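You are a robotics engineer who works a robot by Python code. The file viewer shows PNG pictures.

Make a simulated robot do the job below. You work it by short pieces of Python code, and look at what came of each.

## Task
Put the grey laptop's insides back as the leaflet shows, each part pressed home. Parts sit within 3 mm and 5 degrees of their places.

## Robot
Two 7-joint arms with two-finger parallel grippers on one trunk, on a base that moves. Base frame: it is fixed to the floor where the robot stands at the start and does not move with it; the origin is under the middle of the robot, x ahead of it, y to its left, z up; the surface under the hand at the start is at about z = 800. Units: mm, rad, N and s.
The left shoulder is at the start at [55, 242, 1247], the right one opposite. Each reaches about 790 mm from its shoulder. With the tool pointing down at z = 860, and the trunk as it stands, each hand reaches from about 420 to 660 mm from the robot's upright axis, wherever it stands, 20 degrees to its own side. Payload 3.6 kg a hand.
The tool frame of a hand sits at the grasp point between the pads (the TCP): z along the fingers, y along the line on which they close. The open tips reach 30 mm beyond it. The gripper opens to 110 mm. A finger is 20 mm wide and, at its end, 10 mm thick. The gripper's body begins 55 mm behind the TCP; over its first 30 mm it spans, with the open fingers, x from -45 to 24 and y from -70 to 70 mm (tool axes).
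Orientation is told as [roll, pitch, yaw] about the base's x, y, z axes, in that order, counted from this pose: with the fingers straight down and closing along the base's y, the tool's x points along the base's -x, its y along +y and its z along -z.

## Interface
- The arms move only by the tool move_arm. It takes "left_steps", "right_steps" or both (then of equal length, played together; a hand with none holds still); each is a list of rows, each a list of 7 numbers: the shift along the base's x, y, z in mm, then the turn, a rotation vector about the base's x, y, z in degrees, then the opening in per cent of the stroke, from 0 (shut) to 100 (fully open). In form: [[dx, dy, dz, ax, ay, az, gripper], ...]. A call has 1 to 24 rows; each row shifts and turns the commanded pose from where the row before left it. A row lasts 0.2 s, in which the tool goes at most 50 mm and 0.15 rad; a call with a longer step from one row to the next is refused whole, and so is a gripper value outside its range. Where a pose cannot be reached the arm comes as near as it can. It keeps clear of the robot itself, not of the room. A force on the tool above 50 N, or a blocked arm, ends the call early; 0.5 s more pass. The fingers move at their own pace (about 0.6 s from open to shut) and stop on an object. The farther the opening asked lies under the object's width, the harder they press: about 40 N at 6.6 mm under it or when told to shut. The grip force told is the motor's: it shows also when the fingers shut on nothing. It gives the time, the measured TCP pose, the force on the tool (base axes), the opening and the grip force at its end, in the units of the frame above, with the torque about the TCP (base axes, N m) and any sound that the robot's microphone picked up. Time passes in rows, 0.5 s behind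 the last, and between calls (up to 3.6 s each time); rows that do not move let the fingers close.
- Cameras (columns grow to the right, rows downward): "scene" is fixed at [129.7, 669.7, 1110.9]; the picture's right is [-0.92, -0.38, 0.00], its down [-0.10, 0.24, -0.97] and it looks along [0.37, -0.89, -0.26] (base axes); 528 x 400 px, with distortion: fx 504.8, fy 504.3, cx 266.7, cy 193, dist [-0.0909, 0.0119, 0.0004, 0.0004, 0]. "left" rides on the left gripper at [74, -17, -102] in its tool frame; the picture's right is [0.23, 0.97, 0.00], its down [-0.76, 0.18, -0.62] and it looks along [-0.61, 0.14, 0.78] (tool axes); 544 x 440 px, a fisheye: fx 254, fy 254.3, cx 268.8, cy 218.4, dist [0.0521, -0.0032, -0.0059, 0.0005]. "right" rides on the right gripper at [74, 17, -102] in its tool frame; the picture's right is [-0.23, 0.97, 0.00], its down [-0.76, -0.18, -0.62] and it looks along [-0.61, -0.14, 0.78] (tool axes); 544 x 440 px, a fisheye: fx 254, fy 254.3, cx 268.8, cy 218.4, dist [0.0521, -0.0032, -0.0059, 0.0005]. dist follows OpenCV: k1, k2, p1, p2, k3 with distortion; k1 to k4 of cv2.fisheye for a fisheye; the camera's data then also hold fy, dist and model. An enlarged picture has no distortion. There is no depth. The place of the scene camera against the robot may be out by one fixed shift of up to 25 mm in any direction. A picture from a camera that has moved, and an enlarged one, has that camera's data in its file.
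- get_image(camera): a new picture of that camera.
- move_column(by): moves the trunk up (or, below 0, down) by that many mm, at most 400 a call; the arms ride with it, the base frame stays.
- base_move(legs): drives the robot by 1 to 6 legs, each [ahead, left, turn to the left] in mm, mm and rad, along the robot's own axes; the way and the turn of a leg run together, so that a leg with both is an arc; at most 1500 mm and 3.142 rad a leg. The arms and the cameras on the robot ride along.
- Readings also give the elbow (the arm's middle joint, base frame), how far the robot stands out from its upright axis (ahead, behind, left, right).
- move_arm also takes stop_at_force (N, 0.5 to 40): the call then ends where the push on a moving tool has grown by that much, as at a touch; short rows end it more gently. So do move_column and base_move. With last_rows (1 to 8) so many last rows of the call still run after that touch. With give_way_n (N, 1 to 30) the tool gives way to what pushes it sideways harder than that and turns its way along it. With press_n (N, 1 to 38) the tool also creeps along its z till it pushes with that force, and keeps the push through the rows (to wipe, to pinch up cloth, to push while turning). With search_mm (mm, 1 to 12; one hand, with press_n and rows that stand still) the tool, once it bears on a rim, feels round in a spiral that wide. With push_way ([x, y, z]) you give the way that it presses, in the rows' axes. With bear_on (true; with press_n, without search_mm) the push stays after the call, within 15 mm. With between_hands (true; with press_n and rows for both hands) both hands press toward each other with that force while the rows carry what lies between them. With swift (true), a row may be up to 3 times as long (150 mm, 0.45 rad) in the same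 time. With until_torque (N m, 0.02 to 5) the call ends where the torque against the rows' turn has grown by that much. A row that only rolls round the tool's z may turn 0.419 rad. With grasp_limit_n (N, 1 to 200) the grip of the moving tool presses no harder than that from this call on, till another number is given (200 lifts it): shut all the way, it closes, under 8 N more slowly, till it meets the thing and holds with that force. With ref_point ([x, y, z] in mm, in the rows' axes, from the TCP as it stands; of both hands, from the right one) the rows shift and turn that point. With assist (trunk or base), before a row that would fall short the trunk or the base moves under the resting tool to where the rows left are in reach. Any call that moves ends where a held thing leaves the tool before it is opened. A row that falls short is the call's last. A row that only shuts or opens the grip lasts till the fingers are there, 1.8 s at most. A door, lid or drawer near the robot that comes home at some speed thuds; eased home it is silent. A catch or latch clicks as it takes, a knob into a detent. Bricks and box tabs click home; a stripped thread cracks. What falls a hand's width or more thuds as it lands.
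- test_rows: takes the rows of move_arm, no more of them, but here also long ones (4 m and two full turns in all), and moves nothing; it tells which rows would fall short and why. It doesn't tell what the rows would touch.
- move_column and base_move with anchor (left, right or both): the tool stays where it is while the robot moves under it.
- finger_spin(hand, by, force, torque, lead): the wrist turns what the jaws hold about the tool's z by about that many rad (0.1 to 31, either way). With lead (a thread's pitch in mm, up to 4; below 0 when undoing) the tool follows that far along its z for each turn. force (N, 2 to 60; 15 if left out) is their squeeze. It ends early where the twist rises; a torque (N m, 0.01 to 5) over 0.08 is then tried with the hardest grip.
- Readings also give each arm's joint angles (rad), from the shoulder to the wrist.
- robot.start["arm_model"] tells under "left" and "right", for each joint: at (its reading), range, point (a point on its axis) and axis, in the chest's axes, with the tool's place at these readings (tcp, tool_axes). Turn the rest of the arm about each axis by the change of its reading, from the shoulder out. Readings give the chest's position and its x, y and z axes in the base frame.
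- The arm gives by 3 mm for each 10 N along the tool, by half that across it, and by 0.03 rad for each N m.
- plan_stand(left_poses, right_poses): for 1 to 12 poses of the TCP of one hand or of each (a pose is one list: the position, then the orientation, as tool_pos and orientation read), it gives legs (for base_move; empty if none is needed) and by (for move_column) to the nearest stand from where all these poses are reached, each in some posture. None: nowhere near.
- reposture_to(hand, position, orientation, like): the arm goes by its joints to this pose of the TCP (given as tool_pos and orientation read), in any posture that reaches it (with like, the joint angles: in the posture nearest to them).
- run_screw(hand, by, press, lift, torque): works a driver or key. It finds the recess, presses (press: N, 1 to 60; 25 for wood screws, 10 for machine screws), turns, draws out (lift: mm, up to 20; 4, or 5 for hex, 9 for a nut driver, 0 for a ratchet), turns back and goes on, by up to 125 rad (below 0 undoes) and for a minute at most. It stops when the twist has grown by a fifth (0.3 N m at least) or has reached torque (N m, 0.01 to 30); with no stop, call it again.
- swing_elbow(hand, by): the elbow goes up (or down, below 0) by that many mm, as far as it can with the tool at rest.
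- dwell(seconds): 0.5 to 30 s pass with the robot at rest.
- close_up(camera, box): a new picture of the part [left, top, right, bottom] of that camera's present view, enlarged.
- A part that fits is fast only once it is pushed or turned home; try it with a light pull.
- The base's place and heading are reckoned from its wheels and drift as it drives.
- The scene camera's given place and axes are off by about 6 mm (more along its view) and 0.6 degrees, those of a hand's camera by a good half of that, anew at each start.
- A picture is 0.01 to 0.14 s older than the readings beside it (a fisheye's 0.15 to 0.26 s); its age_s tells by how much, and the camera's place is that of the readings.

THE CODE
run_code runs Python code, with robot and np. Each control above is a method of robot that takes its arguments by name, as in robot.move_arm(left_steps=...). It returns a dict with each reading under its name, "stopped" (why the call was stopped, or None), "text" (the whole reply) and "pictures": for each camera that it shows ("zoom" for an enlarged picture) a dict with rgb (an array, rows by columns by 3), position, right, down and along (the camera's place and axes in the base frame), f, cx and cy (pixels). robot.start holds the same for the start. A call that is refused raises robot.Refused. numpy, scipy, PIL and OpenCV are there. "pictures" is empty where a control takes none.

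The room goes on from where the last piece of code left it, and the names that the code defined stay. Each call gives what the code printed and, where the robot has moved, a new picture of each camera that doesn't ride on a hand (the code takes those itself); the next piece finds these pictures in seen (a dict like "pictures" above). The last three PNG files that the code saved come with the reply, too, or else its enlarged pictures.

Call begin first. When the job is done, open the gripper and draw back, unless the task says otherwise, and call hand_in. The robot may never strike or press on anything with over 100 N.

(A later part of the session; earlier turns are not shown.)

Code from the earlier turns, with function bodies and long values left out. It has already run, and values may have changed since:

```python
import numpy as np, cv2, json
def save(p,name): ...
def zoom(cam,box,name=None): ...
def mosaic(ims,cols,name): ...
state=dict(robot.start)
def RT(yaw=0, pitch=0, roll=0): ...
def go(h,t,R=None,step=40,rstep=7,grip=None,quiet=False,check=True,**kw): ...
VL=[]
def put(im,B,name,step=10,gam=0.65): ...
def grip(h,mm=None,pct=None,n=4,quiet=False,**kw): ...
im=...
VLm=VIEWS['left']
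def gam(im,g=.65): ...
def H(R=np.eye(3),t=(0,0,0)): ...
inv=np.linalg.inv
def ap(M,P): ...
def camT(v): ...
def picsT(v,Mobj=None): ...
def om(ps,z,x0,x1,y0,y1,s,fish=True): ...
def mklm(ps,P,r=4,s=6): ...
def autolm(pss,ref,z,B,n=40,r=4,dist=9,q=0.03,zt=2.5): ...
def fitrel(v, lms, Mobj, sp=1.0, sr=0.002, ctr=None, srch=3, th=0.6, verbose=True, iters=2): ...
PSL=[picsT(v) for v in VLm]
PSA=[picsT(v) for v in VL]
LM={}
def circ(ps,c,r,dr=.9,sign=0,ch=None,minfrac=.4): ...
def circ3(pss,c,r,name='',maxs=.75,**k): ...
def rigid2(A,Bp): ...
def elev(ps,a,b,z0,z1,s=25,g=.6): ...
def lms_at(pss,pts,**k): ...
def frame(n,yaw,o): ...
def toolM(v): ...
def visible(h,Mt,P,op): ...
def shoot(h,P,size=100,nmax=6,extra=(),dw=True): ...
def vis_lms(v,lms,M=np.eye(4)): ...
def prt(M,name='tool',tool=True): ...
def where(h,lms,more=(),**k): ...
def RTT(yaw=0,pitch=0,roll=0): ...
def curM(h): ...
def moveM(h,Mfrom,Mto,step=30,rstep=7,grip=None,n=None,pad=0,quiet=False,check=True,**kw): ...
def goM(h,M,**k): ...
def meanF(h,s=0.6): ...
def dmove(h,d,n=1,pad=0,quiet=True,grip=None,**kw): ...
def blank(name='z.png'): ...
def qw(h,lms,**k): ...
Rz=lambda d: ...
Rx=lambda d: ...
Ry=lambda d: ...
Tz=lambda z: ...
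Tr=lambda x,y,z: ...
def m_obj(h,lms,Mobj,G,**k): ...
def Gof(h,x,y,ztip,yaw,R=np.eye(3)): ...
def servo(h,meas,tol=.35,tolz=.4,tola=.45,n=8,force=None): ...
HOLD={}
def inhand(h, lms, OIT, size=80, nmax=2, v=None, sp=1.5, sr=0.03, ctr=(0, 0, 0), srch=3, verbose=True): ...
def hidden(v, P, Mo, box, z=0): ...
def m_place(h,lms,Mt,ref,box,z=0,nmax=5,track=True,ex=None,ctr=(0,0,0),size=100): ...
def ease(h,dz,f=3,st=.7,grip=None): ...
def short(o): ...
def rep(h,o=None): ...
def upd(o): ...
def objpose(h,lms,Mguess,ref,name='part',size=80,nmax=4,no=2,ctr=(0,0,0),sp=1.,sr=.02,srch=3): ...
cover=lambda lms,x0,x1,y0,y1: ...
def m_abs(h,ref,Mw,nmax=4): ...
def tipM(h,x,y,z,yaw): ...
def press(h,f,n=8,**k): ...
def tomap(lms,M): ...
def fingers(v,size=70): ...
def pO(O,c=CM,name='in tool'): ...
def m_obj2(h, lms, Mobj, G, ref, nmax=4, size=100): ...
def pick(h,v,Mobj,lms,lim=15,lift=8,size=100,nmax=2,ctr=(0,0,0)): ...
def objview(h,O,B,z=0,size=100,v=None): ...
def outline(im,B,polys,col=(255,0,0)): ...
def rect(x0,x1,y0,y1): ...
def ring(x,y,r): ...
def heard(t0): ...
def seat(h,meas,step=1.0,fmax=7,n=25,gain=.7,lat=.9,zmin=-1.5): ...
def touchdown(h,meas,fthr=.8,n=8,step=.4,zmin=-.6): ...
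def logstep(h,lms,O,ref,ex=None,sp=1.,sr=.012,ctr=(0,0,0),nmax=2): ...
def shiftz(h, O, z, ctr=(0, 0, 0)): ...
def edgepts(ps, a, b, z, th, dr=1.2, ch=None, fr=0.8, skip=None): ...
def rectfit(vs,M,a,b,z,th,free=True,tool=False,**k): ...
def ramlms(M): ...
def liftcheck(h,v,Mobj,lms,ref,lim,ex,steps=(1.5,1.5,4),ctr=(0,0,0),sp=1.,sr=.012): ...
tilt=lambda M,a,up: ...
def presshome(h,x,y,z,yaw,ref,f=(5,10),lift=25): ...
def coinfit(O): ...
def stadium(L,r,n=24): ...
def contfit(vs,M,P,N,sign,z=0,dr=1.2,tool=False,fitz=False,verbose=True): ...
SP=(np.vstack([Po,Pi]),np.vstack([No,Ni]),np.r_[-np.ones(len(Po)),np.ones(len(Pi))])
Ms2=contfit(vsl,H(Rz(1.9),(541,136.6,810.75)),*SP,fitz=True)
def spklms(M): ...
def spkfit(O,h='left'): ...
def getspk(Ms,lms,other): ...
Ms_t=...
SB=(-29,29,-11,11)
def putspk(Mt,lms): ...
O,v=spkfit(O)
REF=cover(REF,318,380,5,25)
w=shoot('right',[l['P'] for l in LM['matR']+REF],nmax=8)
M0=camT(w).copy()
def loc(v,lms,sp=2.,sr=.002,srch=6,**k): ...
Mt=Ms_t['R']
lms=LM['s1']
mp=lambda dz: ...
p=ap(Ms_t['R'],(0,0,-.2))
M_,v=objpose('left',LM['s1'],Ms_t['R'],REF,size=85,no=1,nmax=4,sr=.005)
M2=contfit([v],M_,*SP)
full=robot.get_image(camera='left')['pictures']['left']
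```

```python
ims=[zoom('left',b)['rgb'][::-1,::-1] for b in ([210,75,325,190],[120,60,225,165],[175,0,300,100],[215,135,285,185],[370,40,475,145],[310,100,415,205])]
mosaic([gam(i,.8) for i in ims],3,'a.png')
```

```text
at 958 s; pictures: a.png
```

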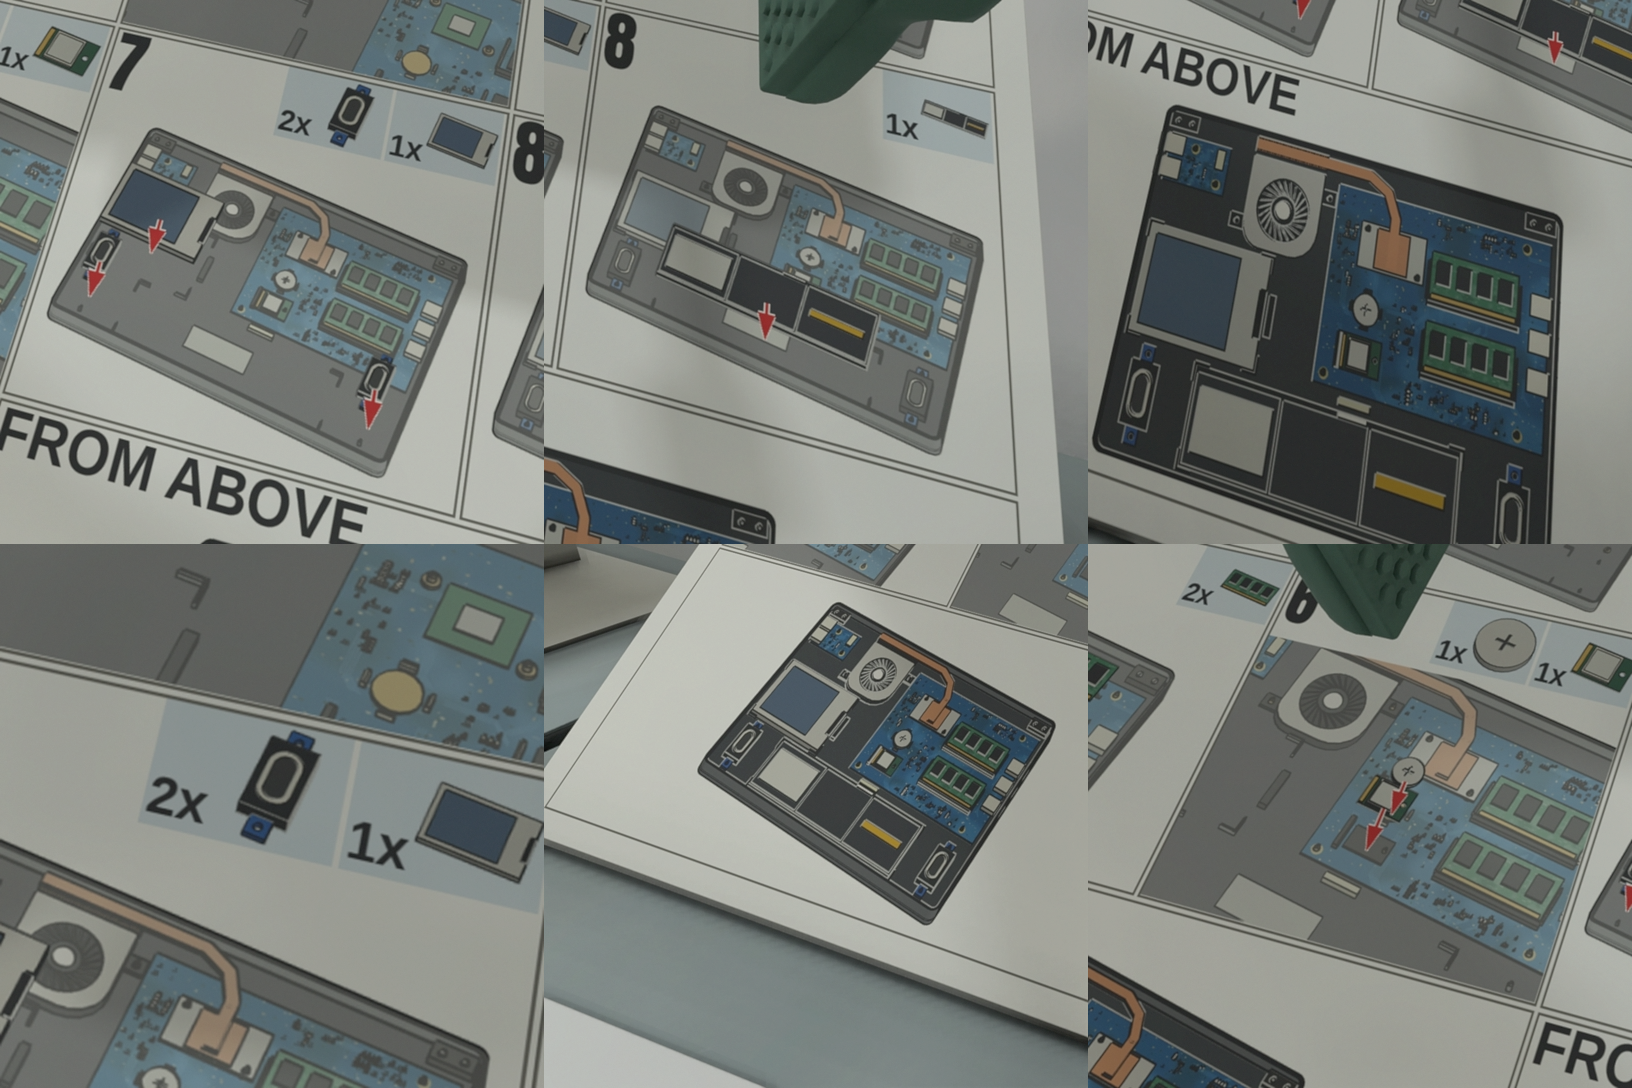

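```python
REF=cover(REF,320,382,-272,-252)
go('left',[500,100,980],RT(0,-20),quiet=True); go('left',[510,130,930],RT(0),quiet=True)
getspk(Ms2,LM['s2'],[])
dmove('left',[0,0,28],n=3)
putspk(Ms_t['L'],LM['s2'])
```

```text
left T=[540.1 136.2 878.8] o=[ 0.1 -0.3  1.7] F=[0.4 0.  1. ] open=28.9 gf=0.0
  err [  1.31   0.2  -34.55] [-0.13  0.16  0.25] F [ 0.1 -0.   0. ]
  err [-1.33 -0.91 -1.75] [-0.16  0.19  0.22] F [ 0.1 -0.1 -0.1]
  err [ 0.38 -0.19 -0.01] [-0.14  0.13 -0.29] F [0.2 0.2 0.3]
  err [ 0.35 -0.28 -9.05] [-0.14  0.13 -0.3 ] F [-0.   0.3 -0.1]
  err [-0.38  1.06 -0.1 ] [-0.18  0.12 -0.27] F [ 0.1  0.  -0.5]
  err [-1.31 -0.54  0.47] [ 0.13 -0.3   0.21] F [ 0.6 -0.3  0.1]
  err [-0.22 -0.36 -0.28] [ 0.12 -0.27  0.21] F [-0.  -0.2  0.2]
30
  before [ 0.11 -0.31 23.83] [-179.89    0.28  179.79]
left T=[541.6 136.2 834.5] o=[0.2 0.1 1.8] F=[-0.8 -0.2 -0.4] open=20.8 gf=22.5
  in tool [-0.8  -0.16 23.82] [-179.89    0.28  179.93]
left T=[541.7 136.8 836.6] o=[0.2 0.1 1.8] F=[ 0.2 -0.1 -0.4] open=20.8 gf=23.0
  in tool [-0.8  -0.15 23.82] [-179.89    0.28  179.92]
left T=[539.9 136.3 836.8] o=[0.2 0.1 1.8] F=[ 0.4  0.9 -0.5] open=20.8 gf=21.9
  in tool [-0.8  -0.17 23.82] [-179.89    0.28  179.93]
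left T=[540.7 134.6 841.9] o=[0.2 0.1 1.8] F=[-0.5  0.8 -0.4] open=20.8 gf=22.9
  in tool [-0.78 -0.19 23.82] [-179.89    0.28  179.94]
  in tool [-0.81 -0.15 23.82] [-179.89    0.28  179.95]
left T=[541.1 134.4 842.3] o=[0.2 0.1 1.8] F=[0.6 0.2 0.7] open=20.8 gf=23.2
left T=[348.8  16.9 869.1] o=[-0.2  0.3  0.3] F=[-0.6 -0.2  0.2] open=20.8 gf=22.5
  err [ -0.84   0.02 -12.58] [ 0.19 -0.12  0.08] F [-0.  -0.2 -0.2]
  err [0.64 1.18 0.81] [ 0.14 -0.04  0.12] F [ 0.1 -0.2 -0.2]
  err [-0.68 -0.07 -0.06] [ 0.19 -0.04  0.11] F [ 0.1  0.2 -0.3]
  err [-0.62 -0.1  -0.08] [ 0.19 -0.06  0.11] F [-0.   0.5  0. ]
  err [ 0.15  0.24 -0.16] [ 0.01  0.17 -0.29] F [ 0.4 -0.1 -0.6]
54 0.09
  in tool [-0.78 -0.19 23.82] [-179.89    0.28  179.99]
  d [ 0.16  0.19 -5.66] [ 0.    0.17 -0.25] F [-0.3  0.3 -0.3] gf 22.2
  d [ 0.35 -0.49 -4.09] [ 0.    0.18 -0.26] F [-0.1  0.  -0.1] gf 22.7
  d [ 0.33  0.36 -2.01] [-0.01  0.16 -0.24] F [ 0.1 -0.2 -0. ] gf 22.3
  d [-0.65 -0.95  0.13] [-0.05  0.21 -0.26] F [-0.3  0.1  0. ] gf 22.1
  d [-0.68 -0.91 -7.39] [-0.04  0.21 -0.25] F [-0.2  0.5 -0.5] gf 22.1
  d [-0.33 -0.18 -7.95] [-0.02  0.2  -0.24] F [-0.4  0.1 -0.2] gf 22.5
  d [ 0.69 -0.28 -6.46] [-0.04  0.19 -0.25] F [-0.2  0.   0.2] gf 22.1
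  d [ 0.25 -0.15 -5.97] [-0.05  0.2  -0.25] F [-0.2  0.2 -0.2] gf 22.8
  d [ 0.66  0.5  -5.65] [-0.08  0.19 -0.24] F [ 0.3  0.  -0. ] gf 22.5
  d [-0.64  0.04 -4.92] [-0.05  0.21 -0.26] F [ 0.3 -0.4 -0.1] gf 22.5
  d [ 0.32 -0.08 -5.47] [-0.05  0.2  -0.25] F [-0.1  0.3 -0.2] gf 22.3
  d [ 0.43  0.03 -4.46] [-0.02  0.28 -0.24] F [ 0.7 -0.2  0.3] gf 22.3
  d [-0.05  0.09 -2.88] [ 0.    0.19 -0.25] F [ 0.1 -0.3  0.2] gf 22.4
  d [-0.3  -0.35 -2.32] [ 0.02  0.24 -0.21] F [ 0.1 -0.8 -0. ] gf 22.5
  d [-0.47  0.3  -1.21] [-0.05  0.21 -0.24] F [ 0.5  0.5 -0.1] gf 22.1
  d [-0.79  0.27  0.28] [-0.03  0.16 -0.24] F [-0.6  0.3  0.5] gf 22.5
  d [ 0.16  0.2  -0.29] [-0.03  0.23 -0.26] F [ 0.3  0.2 -0.3] gf 22.9
  d [0.25 0.38 0.86] [-0.11  0.32 -0.23] F [0.5 1.7 1.6] gf 23.1
  d [0.26 0.11 0.86] [-0.    0.34 -0.23] F [ 0.5 -0.5  4.2] gf 21.9
  d [ 0.3  -0.12  0.72] [-0.01  0.36 -0.23] F [ 0.7 -1.1  7.6] gf 22.4
  part [349.77  14.81 819.09] [ 0.01 -0.36  0.57]
  goal [349.92  14.68 819.8 ] [0.   0.   0.35]
at 1008 s; pictures: scene, a.png
```

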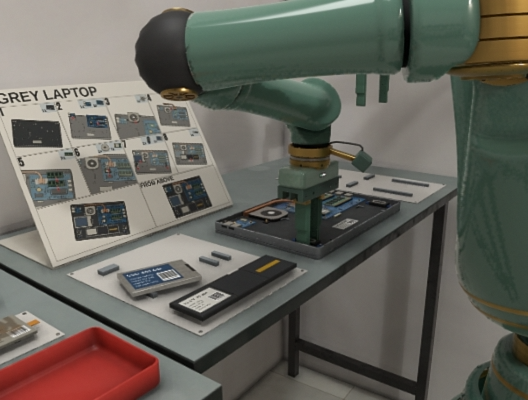

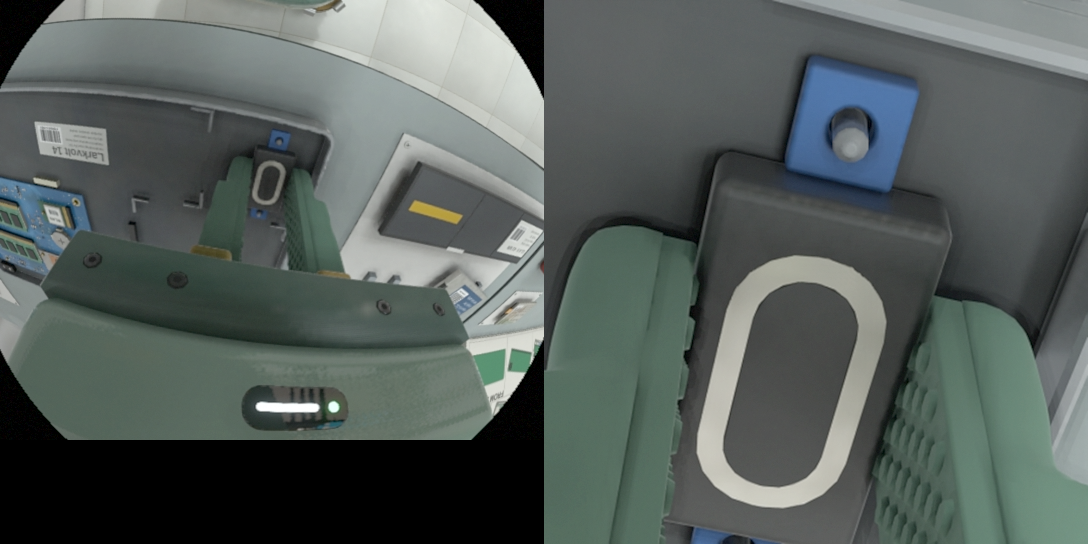

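```python
dmove('left',[0,0,1.5]); grip('left',25,n=3); dmove('left',[0,0,14],n=4)
rep('left')
import inspect
```

```text
left T=[348.6  16.9 843.1] o=[-0.2  0.5  0.6] F=[ 0.2 -0.1 -0.2] open=24.7 gf=0.0
left T=[347.5  17.5 856.9] o=[-0.2  0.3  0.7] F=[-0.6  0.6 -0.1] open=24.7 gf=0.1
at 1010 s; pictures: scene
```

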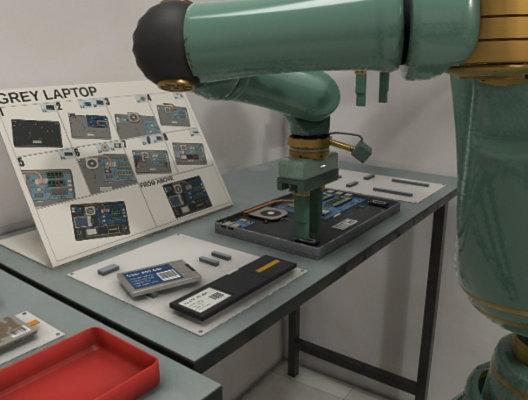

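```python
print(np.round(ap(Ms_t['L'],(0,0,-.3)),1))
presshome('left',*ap(Ms_t['L'],(0,0,-.3)),0,REF)
```

```text
[349.9  14.7 819.5]
  err [ 1.22  1.34 -4.23] [ 0.33 -0.41 -0.77] F [-0.1  0.2 -0.4]
  err [-0.37 -0.49  0.49] [ 0.04 -0.04 -0.27] F [ 0.2 -0.1 -0.4]
left T=[349.3  18.8 849.5] o=[0.1 0.  0.3] F=[-0.1  0.6  2. ] open=0.0 gf=31.2 STOP:stopped in row 8 (left hand): the force on the tool changed by as much as was asked; the commanded pose now li
left T=[349.   19.6 849.2] o=[0.1 0.  0.3] F=[ 0.1 -0.1  6.4] open=0.0 gf=31.0
  F [-0.1  0.2  4.9]
left T=[349.   19.5 849.2] o=[0.1 0.  0.3] F=[-1.7  3.  14.2] open=0.0 gf=31.0
  F [-0.9  1.4  9.9]
  tip z 819.59 heard []
at 1023 s; pictures: scene, 4399_zoom.png, 4400_zoom.png, 4401_zoom.png
```

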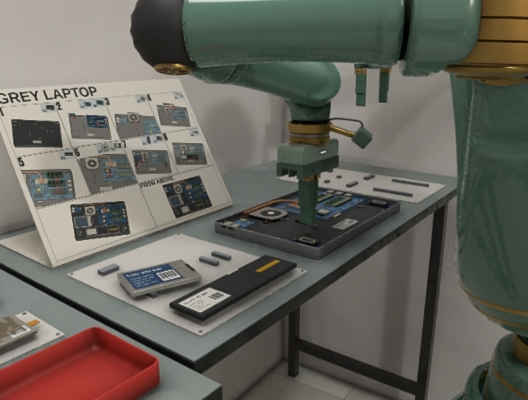

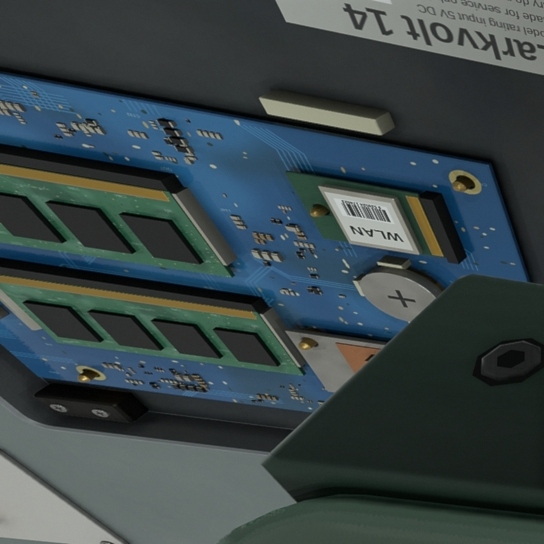

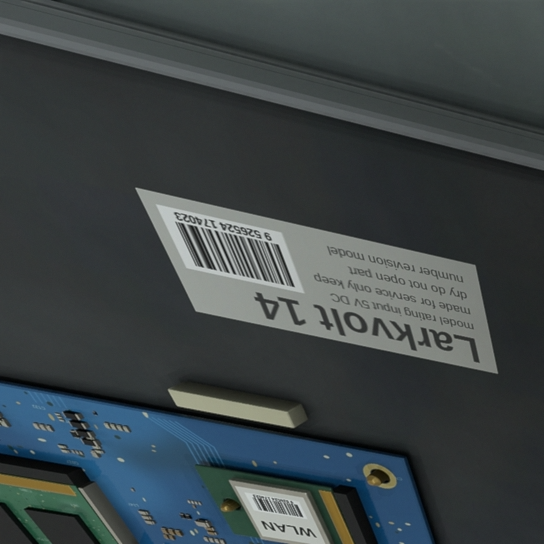

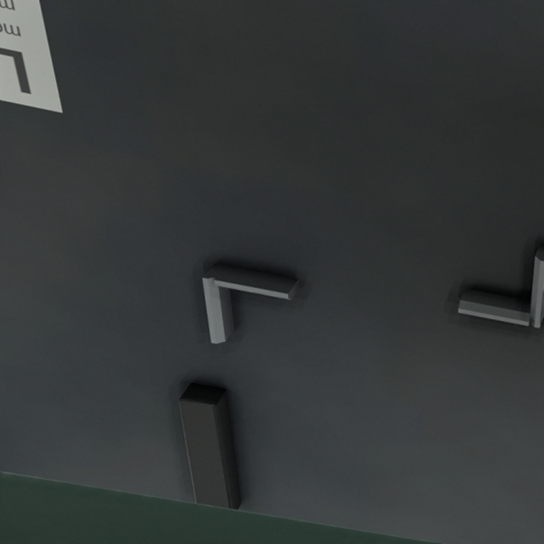

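```python
B=(305,470,-240,50,4)
im=om(PSA,815.5,*B); put(im,B,'a.png',step=20,gam=.5)
B=(295,510,85,330,4.5)
im=om(PSL,816.6,*B); put(im,B,'b.png',step=20)
z1=zoom('scene',[60,195,140,245]); z2=zoom('scene',[150,170,230,225]); z3=zoom('scene',[165,135,215,175]);z4=zoom('scene',[70,145,135,200])
mosaic([z1['rgb'],z2['rgb'],z3['rgb'],z4['rgb']],2,'c.png')
```

```text
Traceback (most recent call last):
  File "code123", line 2, in <module>
    im=om(PSA,815.5,*B); put(im,B,'a.png',step=20,gam=.5)
  File "code37", line 30, in om
    X,Y=np.meshgrid(xs,ys,indexing='ij'); return samp(ps,np.stack([X,Y,np.full_like(X,z)],-1),fish)
                                                 ~~~~^^^^^^^^^^^^^^^^^^^^^^^^^^^^^^^^^^^^^^^^^^^^^^
  File "code37", line 19, in samp
    if p.get('model')=='fisheye' and not fish: continue
       ^^^^^
AttributeError: 'list' object has no attribute 'get'
at 1023 s; pictures: none, as the robot has not moved
```

```python
for k,ps in enumerate(PSA): print('A',k,np.round(ps[0]['position']),np.round(ps[0]['along'],2),len(ps))
for k,ps in enumerate(PSL): print('L',k,np.round(ps[0]['position']),np.round(ps[0]['along'],2),len(ps))
B=(305,470,-240,50,2)
mosaic([gam(om(ps,815.5,*B),.5) for ps in PSA],3,'a.png')
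B=(295,510,85,330,2)
mosaic([gam(om(ps,816.6,*B),.7) for ps in PSL],4,'b.png')
z1=zoom('scene',[60,195,140,245]); z2=zoom('scene',[150,170,230,225]); z3=zoom('scene',[165,135,215,175]);z4=zoom('scene',[70,145,135,200])
mosaic([z1['rgb'],z2['rgb'],z3['rgb'],z4['rgb']],2,'c.png')
```

```text
A 0 [ 402. -308. 1083.] [ 0.61 -0.14 -0.78] 9
A 1 [ 397. -201. 1055.] [ 0.61 -0.14 -0.78] 9
A 2 [ 400. -138. 1062.] [ 0.62  0.08 -0.78] 9
A 3 [ 421. -229. 1026.] [ 0.14  0.61 -0.78] 10
A 4 [ 400. -125. 1034.] [ 0.18 -0.6  -0.78] 9
A 5 [ 412.   83. 1078.] [ 0.6   0.14 -0.78] 9
A 6 [ 399.  -36. 1046.] [ 0.61  0.14 -0.78] 7
A 7 [ 410.  -92. 1060.] [ 0.62 -0.08 -0.78] 9
A 8 [ 426.  -11. 1016.] [ 0.14 -0.6  -0.78] 10
A 9 [ 398.  -97. 1030.] [ 0.17  0.6  -0.78] 9
L 0 [ 411.  204. 1058.] [ 0.61  0.14 -0.78] 7
L 1 [ 462.  191. 1028.] [ 0.33  0.52 -0.79] 8
L 2 [ 419.  178. 1028.] [ 0.52 -0.33 -0.79] 7
L 3 [ 397.  204. 1013.] [ 0.38  0.15 -0.91] 10
L 4 [ 362.  235. 1039.] [ 0.6   0.14 -0.78] 10
L 5 [ 442.  209. 1026.] [-0.03  0.62 -0.78] 7
L 6 [ 418.  229. 1025.] [ 0.19 -0.59 -0.79] 7
L 7 [378. 183. 975.] [ 0.79  0.14 -0.6 ] 8
L 8 [389. 236. 999.] [ 0.62 -0.03 -0.78] 9
L 9 [ 408.  160. 1102.] [ 0.46  0.34 -0.82] 5
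at 1023 s; pictures: a.png, b.png, c.png
```

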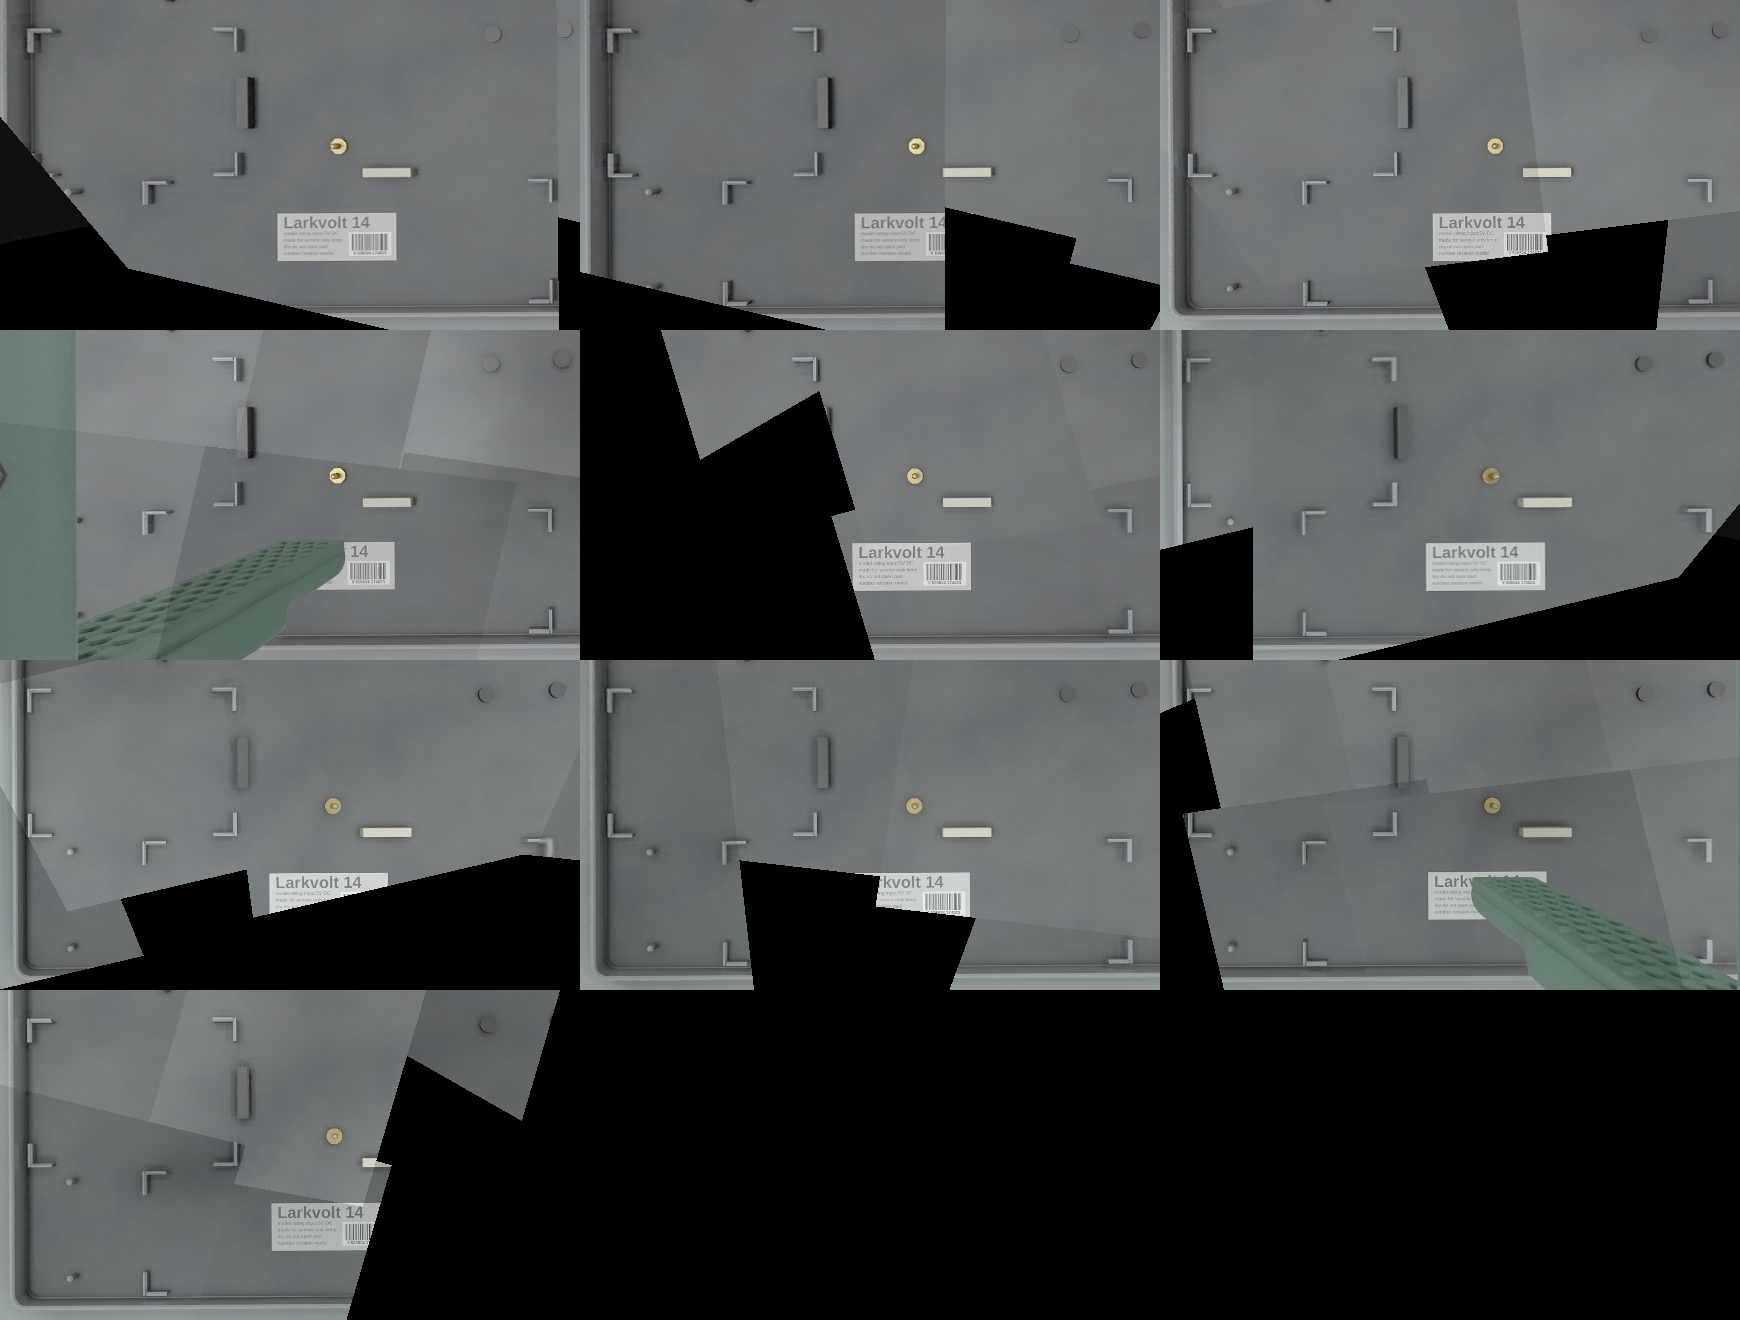

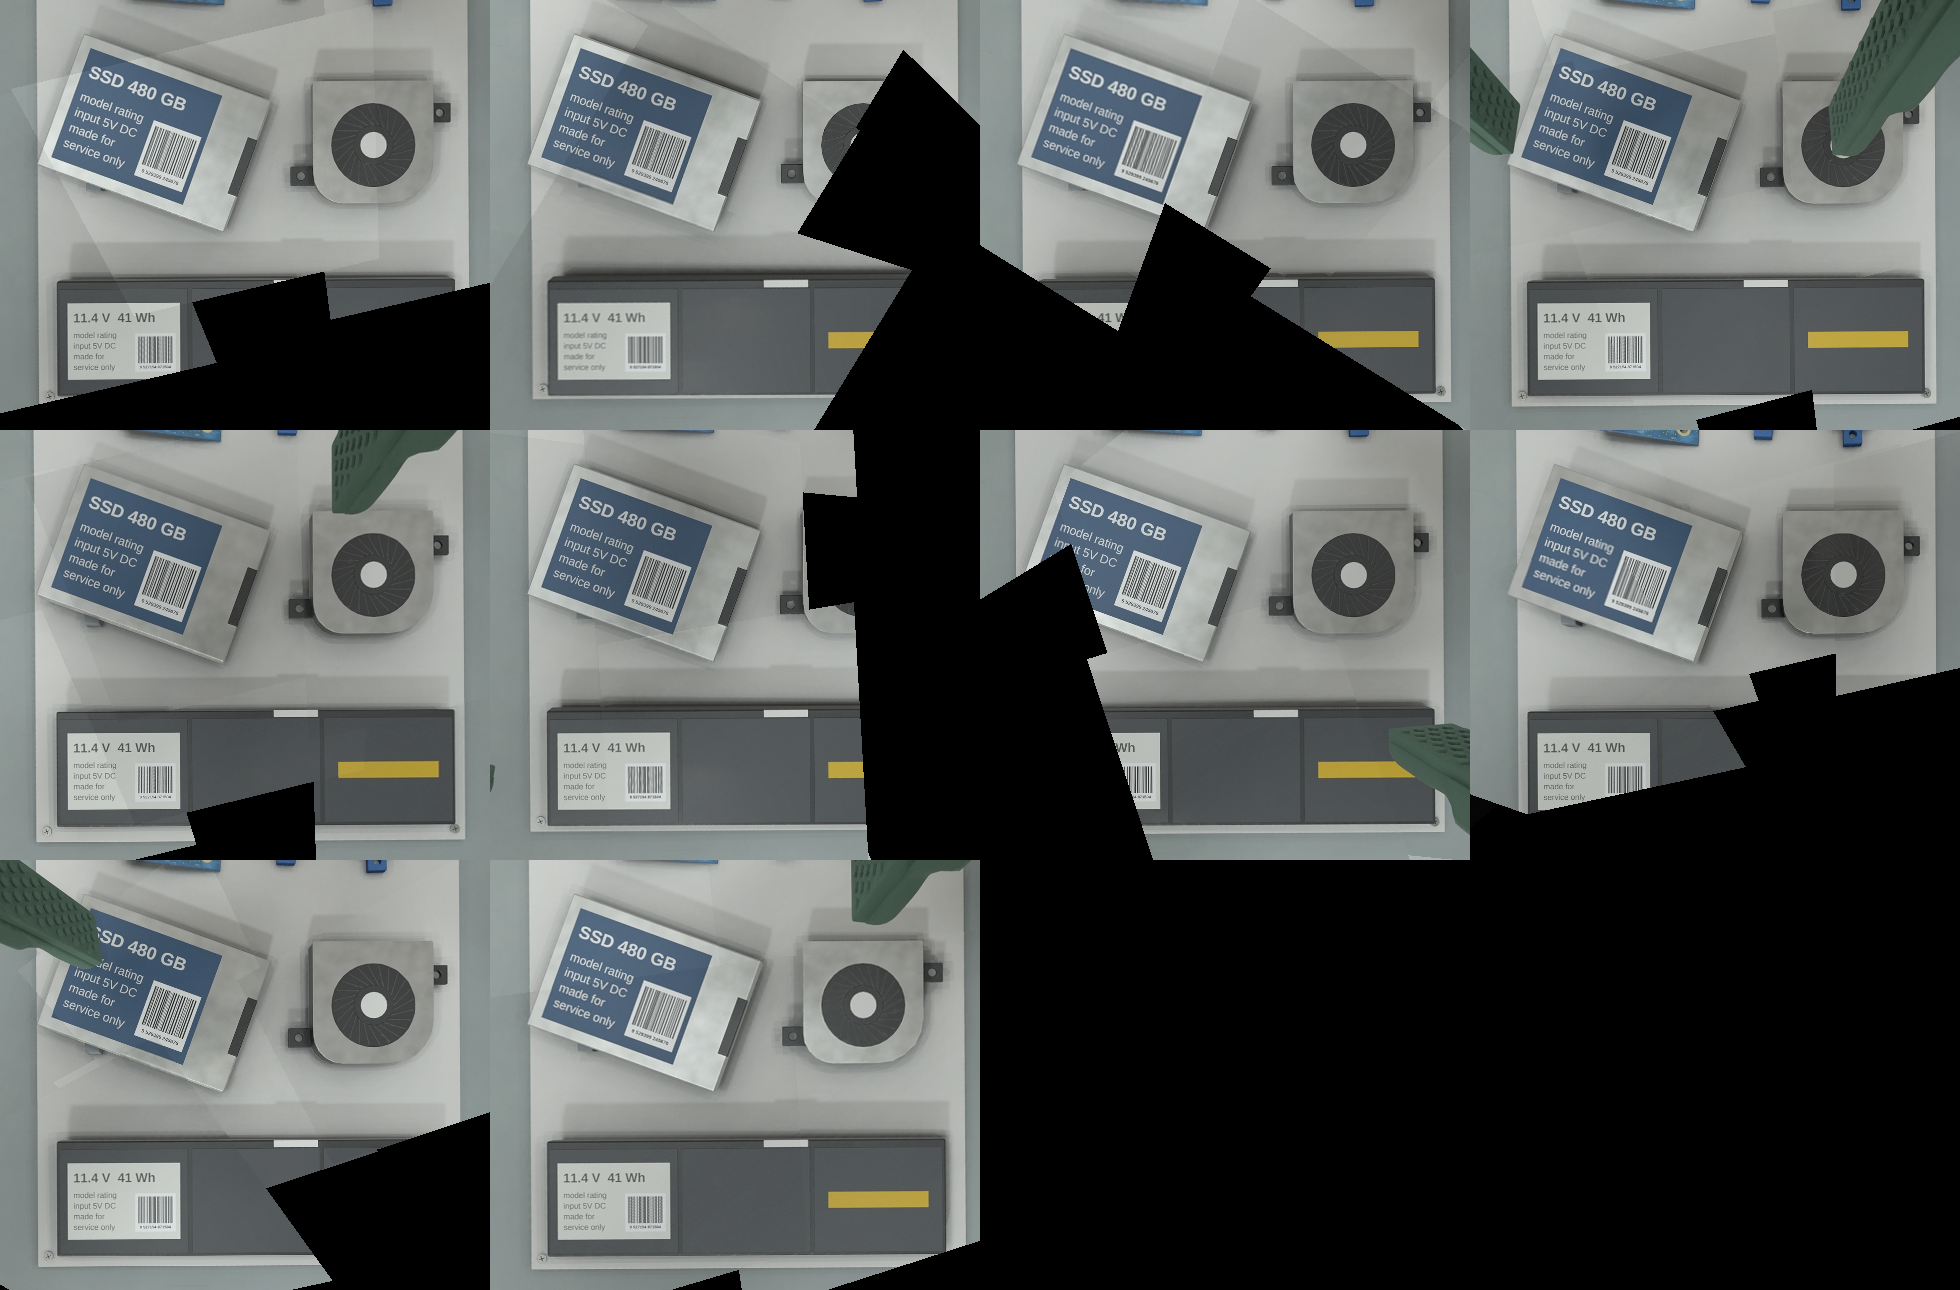

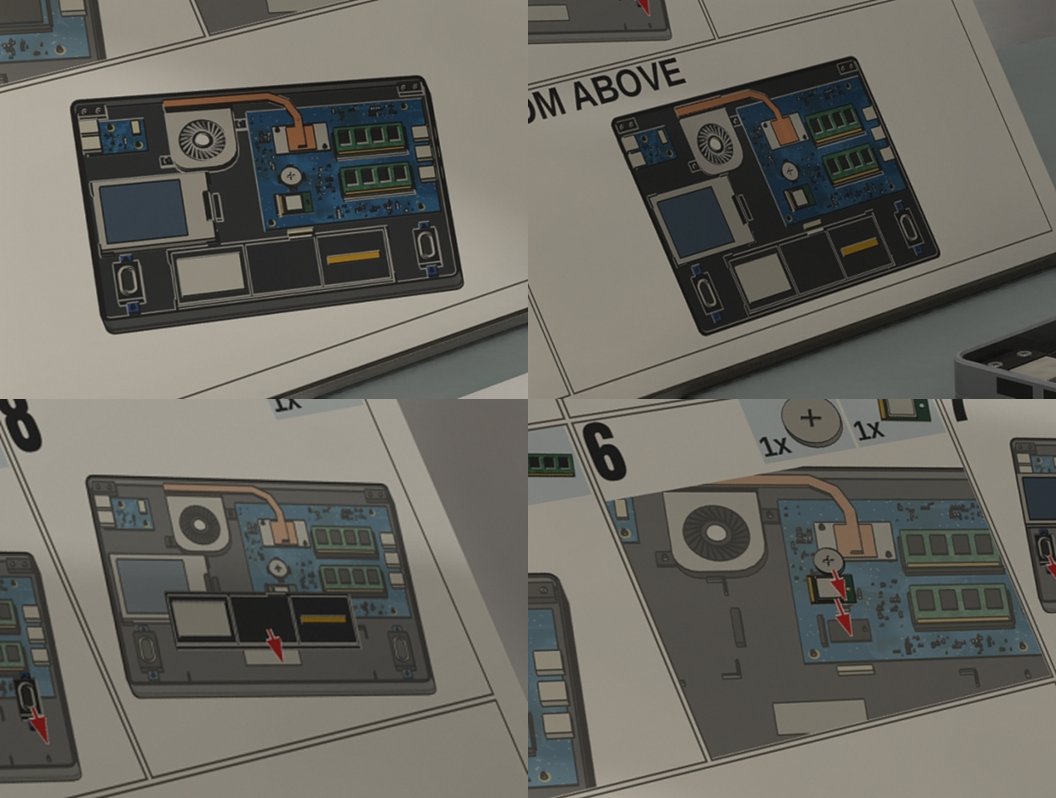

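```python
print(len(VLm), [len(LM[k]) for k in ('ssd','bat','matL')])
print(np.round([l['P'][2] for l in LM['ssd']],2)); print(np.round([l['P'][2] for l in LM['bat']],2))
Mssd=H(Rz(-20),(443.5,253,816.6))
Mssd=rectfit(VLm,Mssd,34.7,49.5,0,7); prt(Mssd,'ssd',False)
Mssd=rectfit(VLm,Mssd,34.7,49.5,0,7); prt(Mssd,'ssd',False)
Mbat=H(Rz(.4),(340.5,202,816.6))
Mbat=rectfit(VLm,Mbat,28.5,99.3,0,7); prt(Mbat,'bat',False)
Mbat=rectfit(VLm,Mbat,28.5,99.3,0,7); prt(Mbat,'bat',False)
B=(-42,42,-57,57,7)
mosaic([outline(gam(om(picsT(v,Mssd),0,*B)),B,[rect(-34.7,34.7,-49.5,49.5)]) for v in [VLm[i] for i in (0,2,4,5)]],2,'a.png')
B=(-36,36,-107,107,7)
mosaic([outline(gam(om(picsT(v,Mbat),0,*B),.5),B,[rect(-28.5,28.5,-99.3,99.3)]) for v in [VLm[i] for i in (3,4,9)]],1,'b.png')
```

```text
10 [23, 13, 1]
[816.64 816.65 816.58 816.65 816.65 816.65 816.59 816.61 816.66 816.64 816.66 816.61 816.64 816.5  816.65 816.64 816.66 816.65 816.52 816.67 816.61 816.64
 816.65]
[816.67 816.49 816.53 816.56 816.55 816.53 816.59 816.69 816.64 816.56 816.58 816.56 816.63]
  rect 68.91 x 99.43 inl [260, 358, 327, 293] of 1843
  ssd [443.54 252.81 816.6 ] [  0.    0.  -19.9]
  rect 68.91 x 99.43 inl [262, 359, 318, 273] of 1823
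  ssd [443.54 252.81 816.6 ] [  0.    0.  -19.9]
  rect 56.47 x 198.63 inl [358, 437, 192, 76] of 2003
  bat [340.75 201.98 816.6 ] [0.   0.   0.41]
  rect 56.47 x 198.63 inl [358, 442, 192, 77] of 2003
  bat [340.75 201.98 816.6 ] [0.   0.   0.41]
at 1023 s; pictures: a.png, b.png
```

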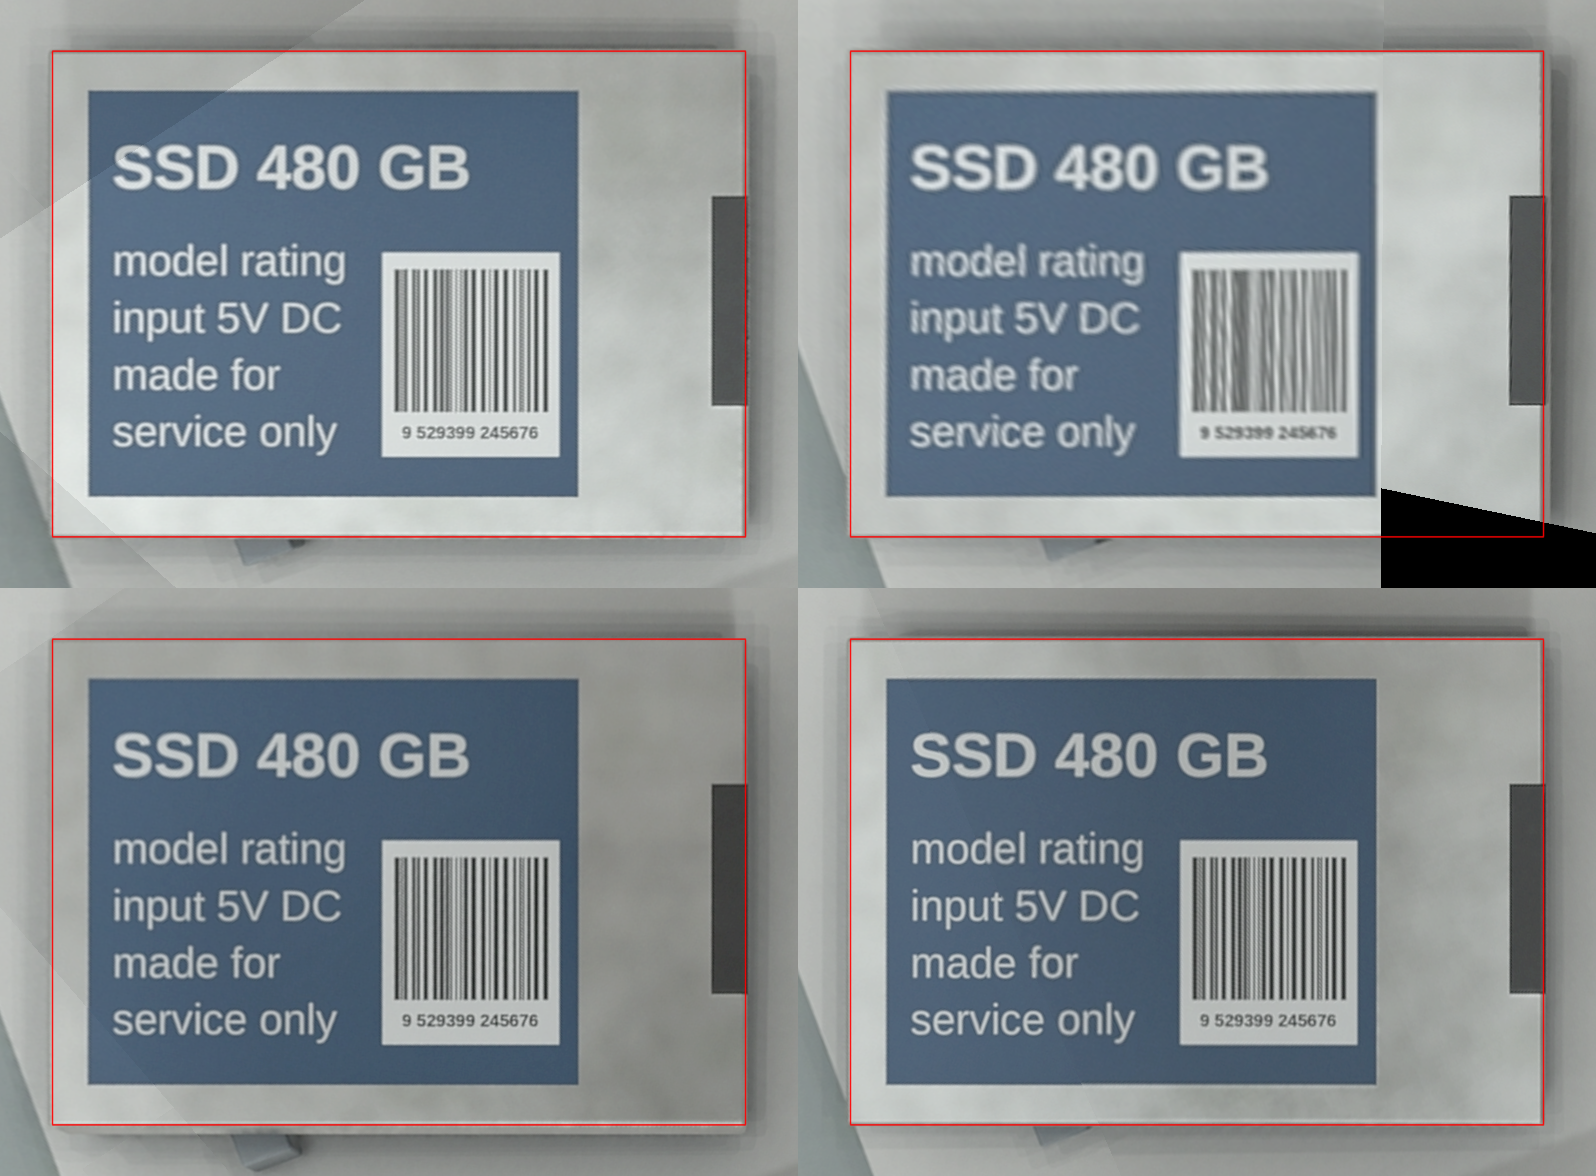

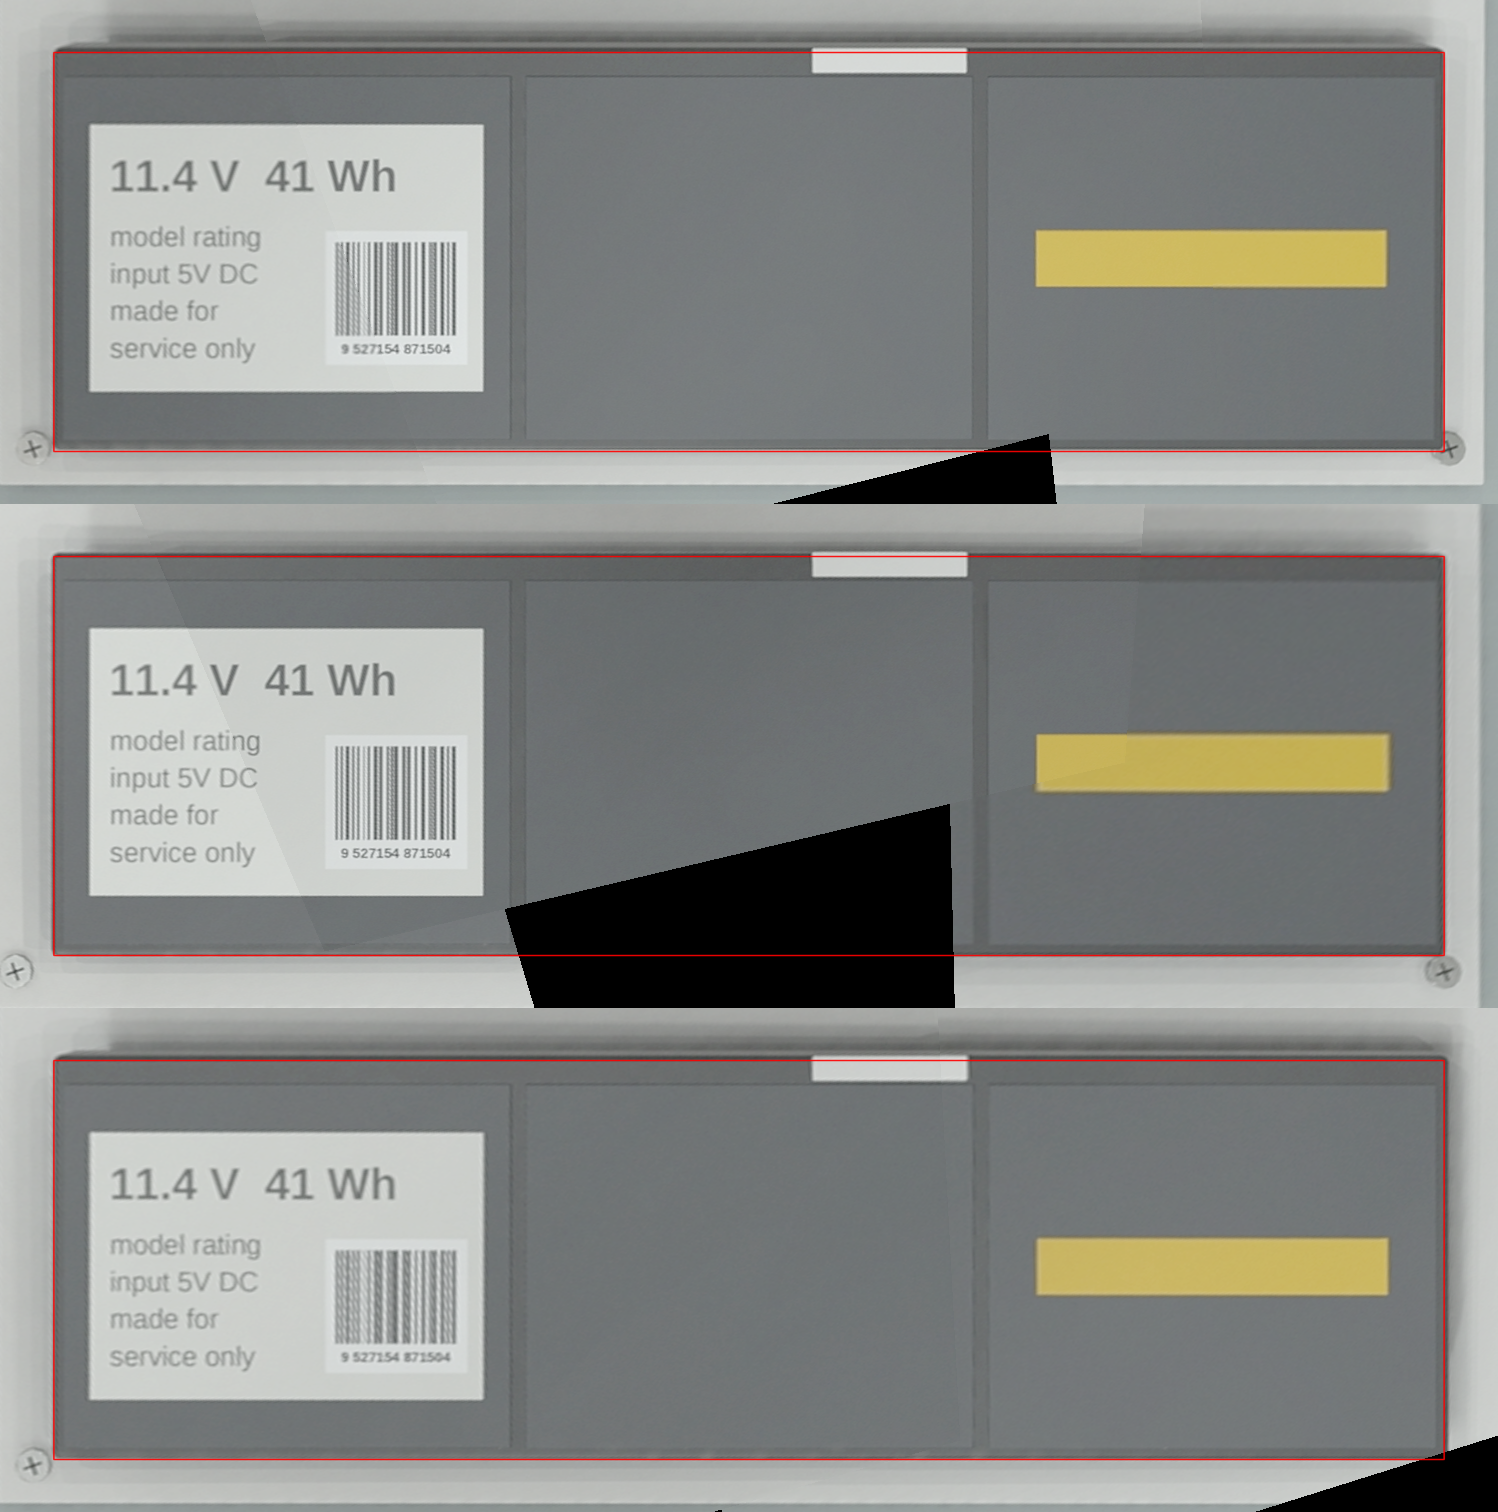

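```python
def corners(M,a,b,idx,name,z=-3):
    ims=[]
    for i in idx:
        ps=picsT(VL[i],M)
        for sx,sy in((1,1),(1,-1),(-1,1),(-1,-1)):
            cx,cy=sx*(a-4),sy*(b-4); B=(cx-11,cx+11,cy-11,cy+11,18)
            ims.append(outline(gam(om(ps,z,*B),.5),B,[rect(-a,a,-b,b)]))
    mosaic(ims,4,name)
Mssd_t=H(Rz(.3),(418.7,-15.5,818.55))
Mbat_t=H(Rz(.3),(348.3,-124.0,818.55))
corners(Mssd_t,34.7,49.6,[2,6,7,9],'a.png'); corners(Mbat_t,28.3,99.3,[2,6,7,1],'b.png')
```

```text
at 1023 s; pictures: a.png, b.png
```

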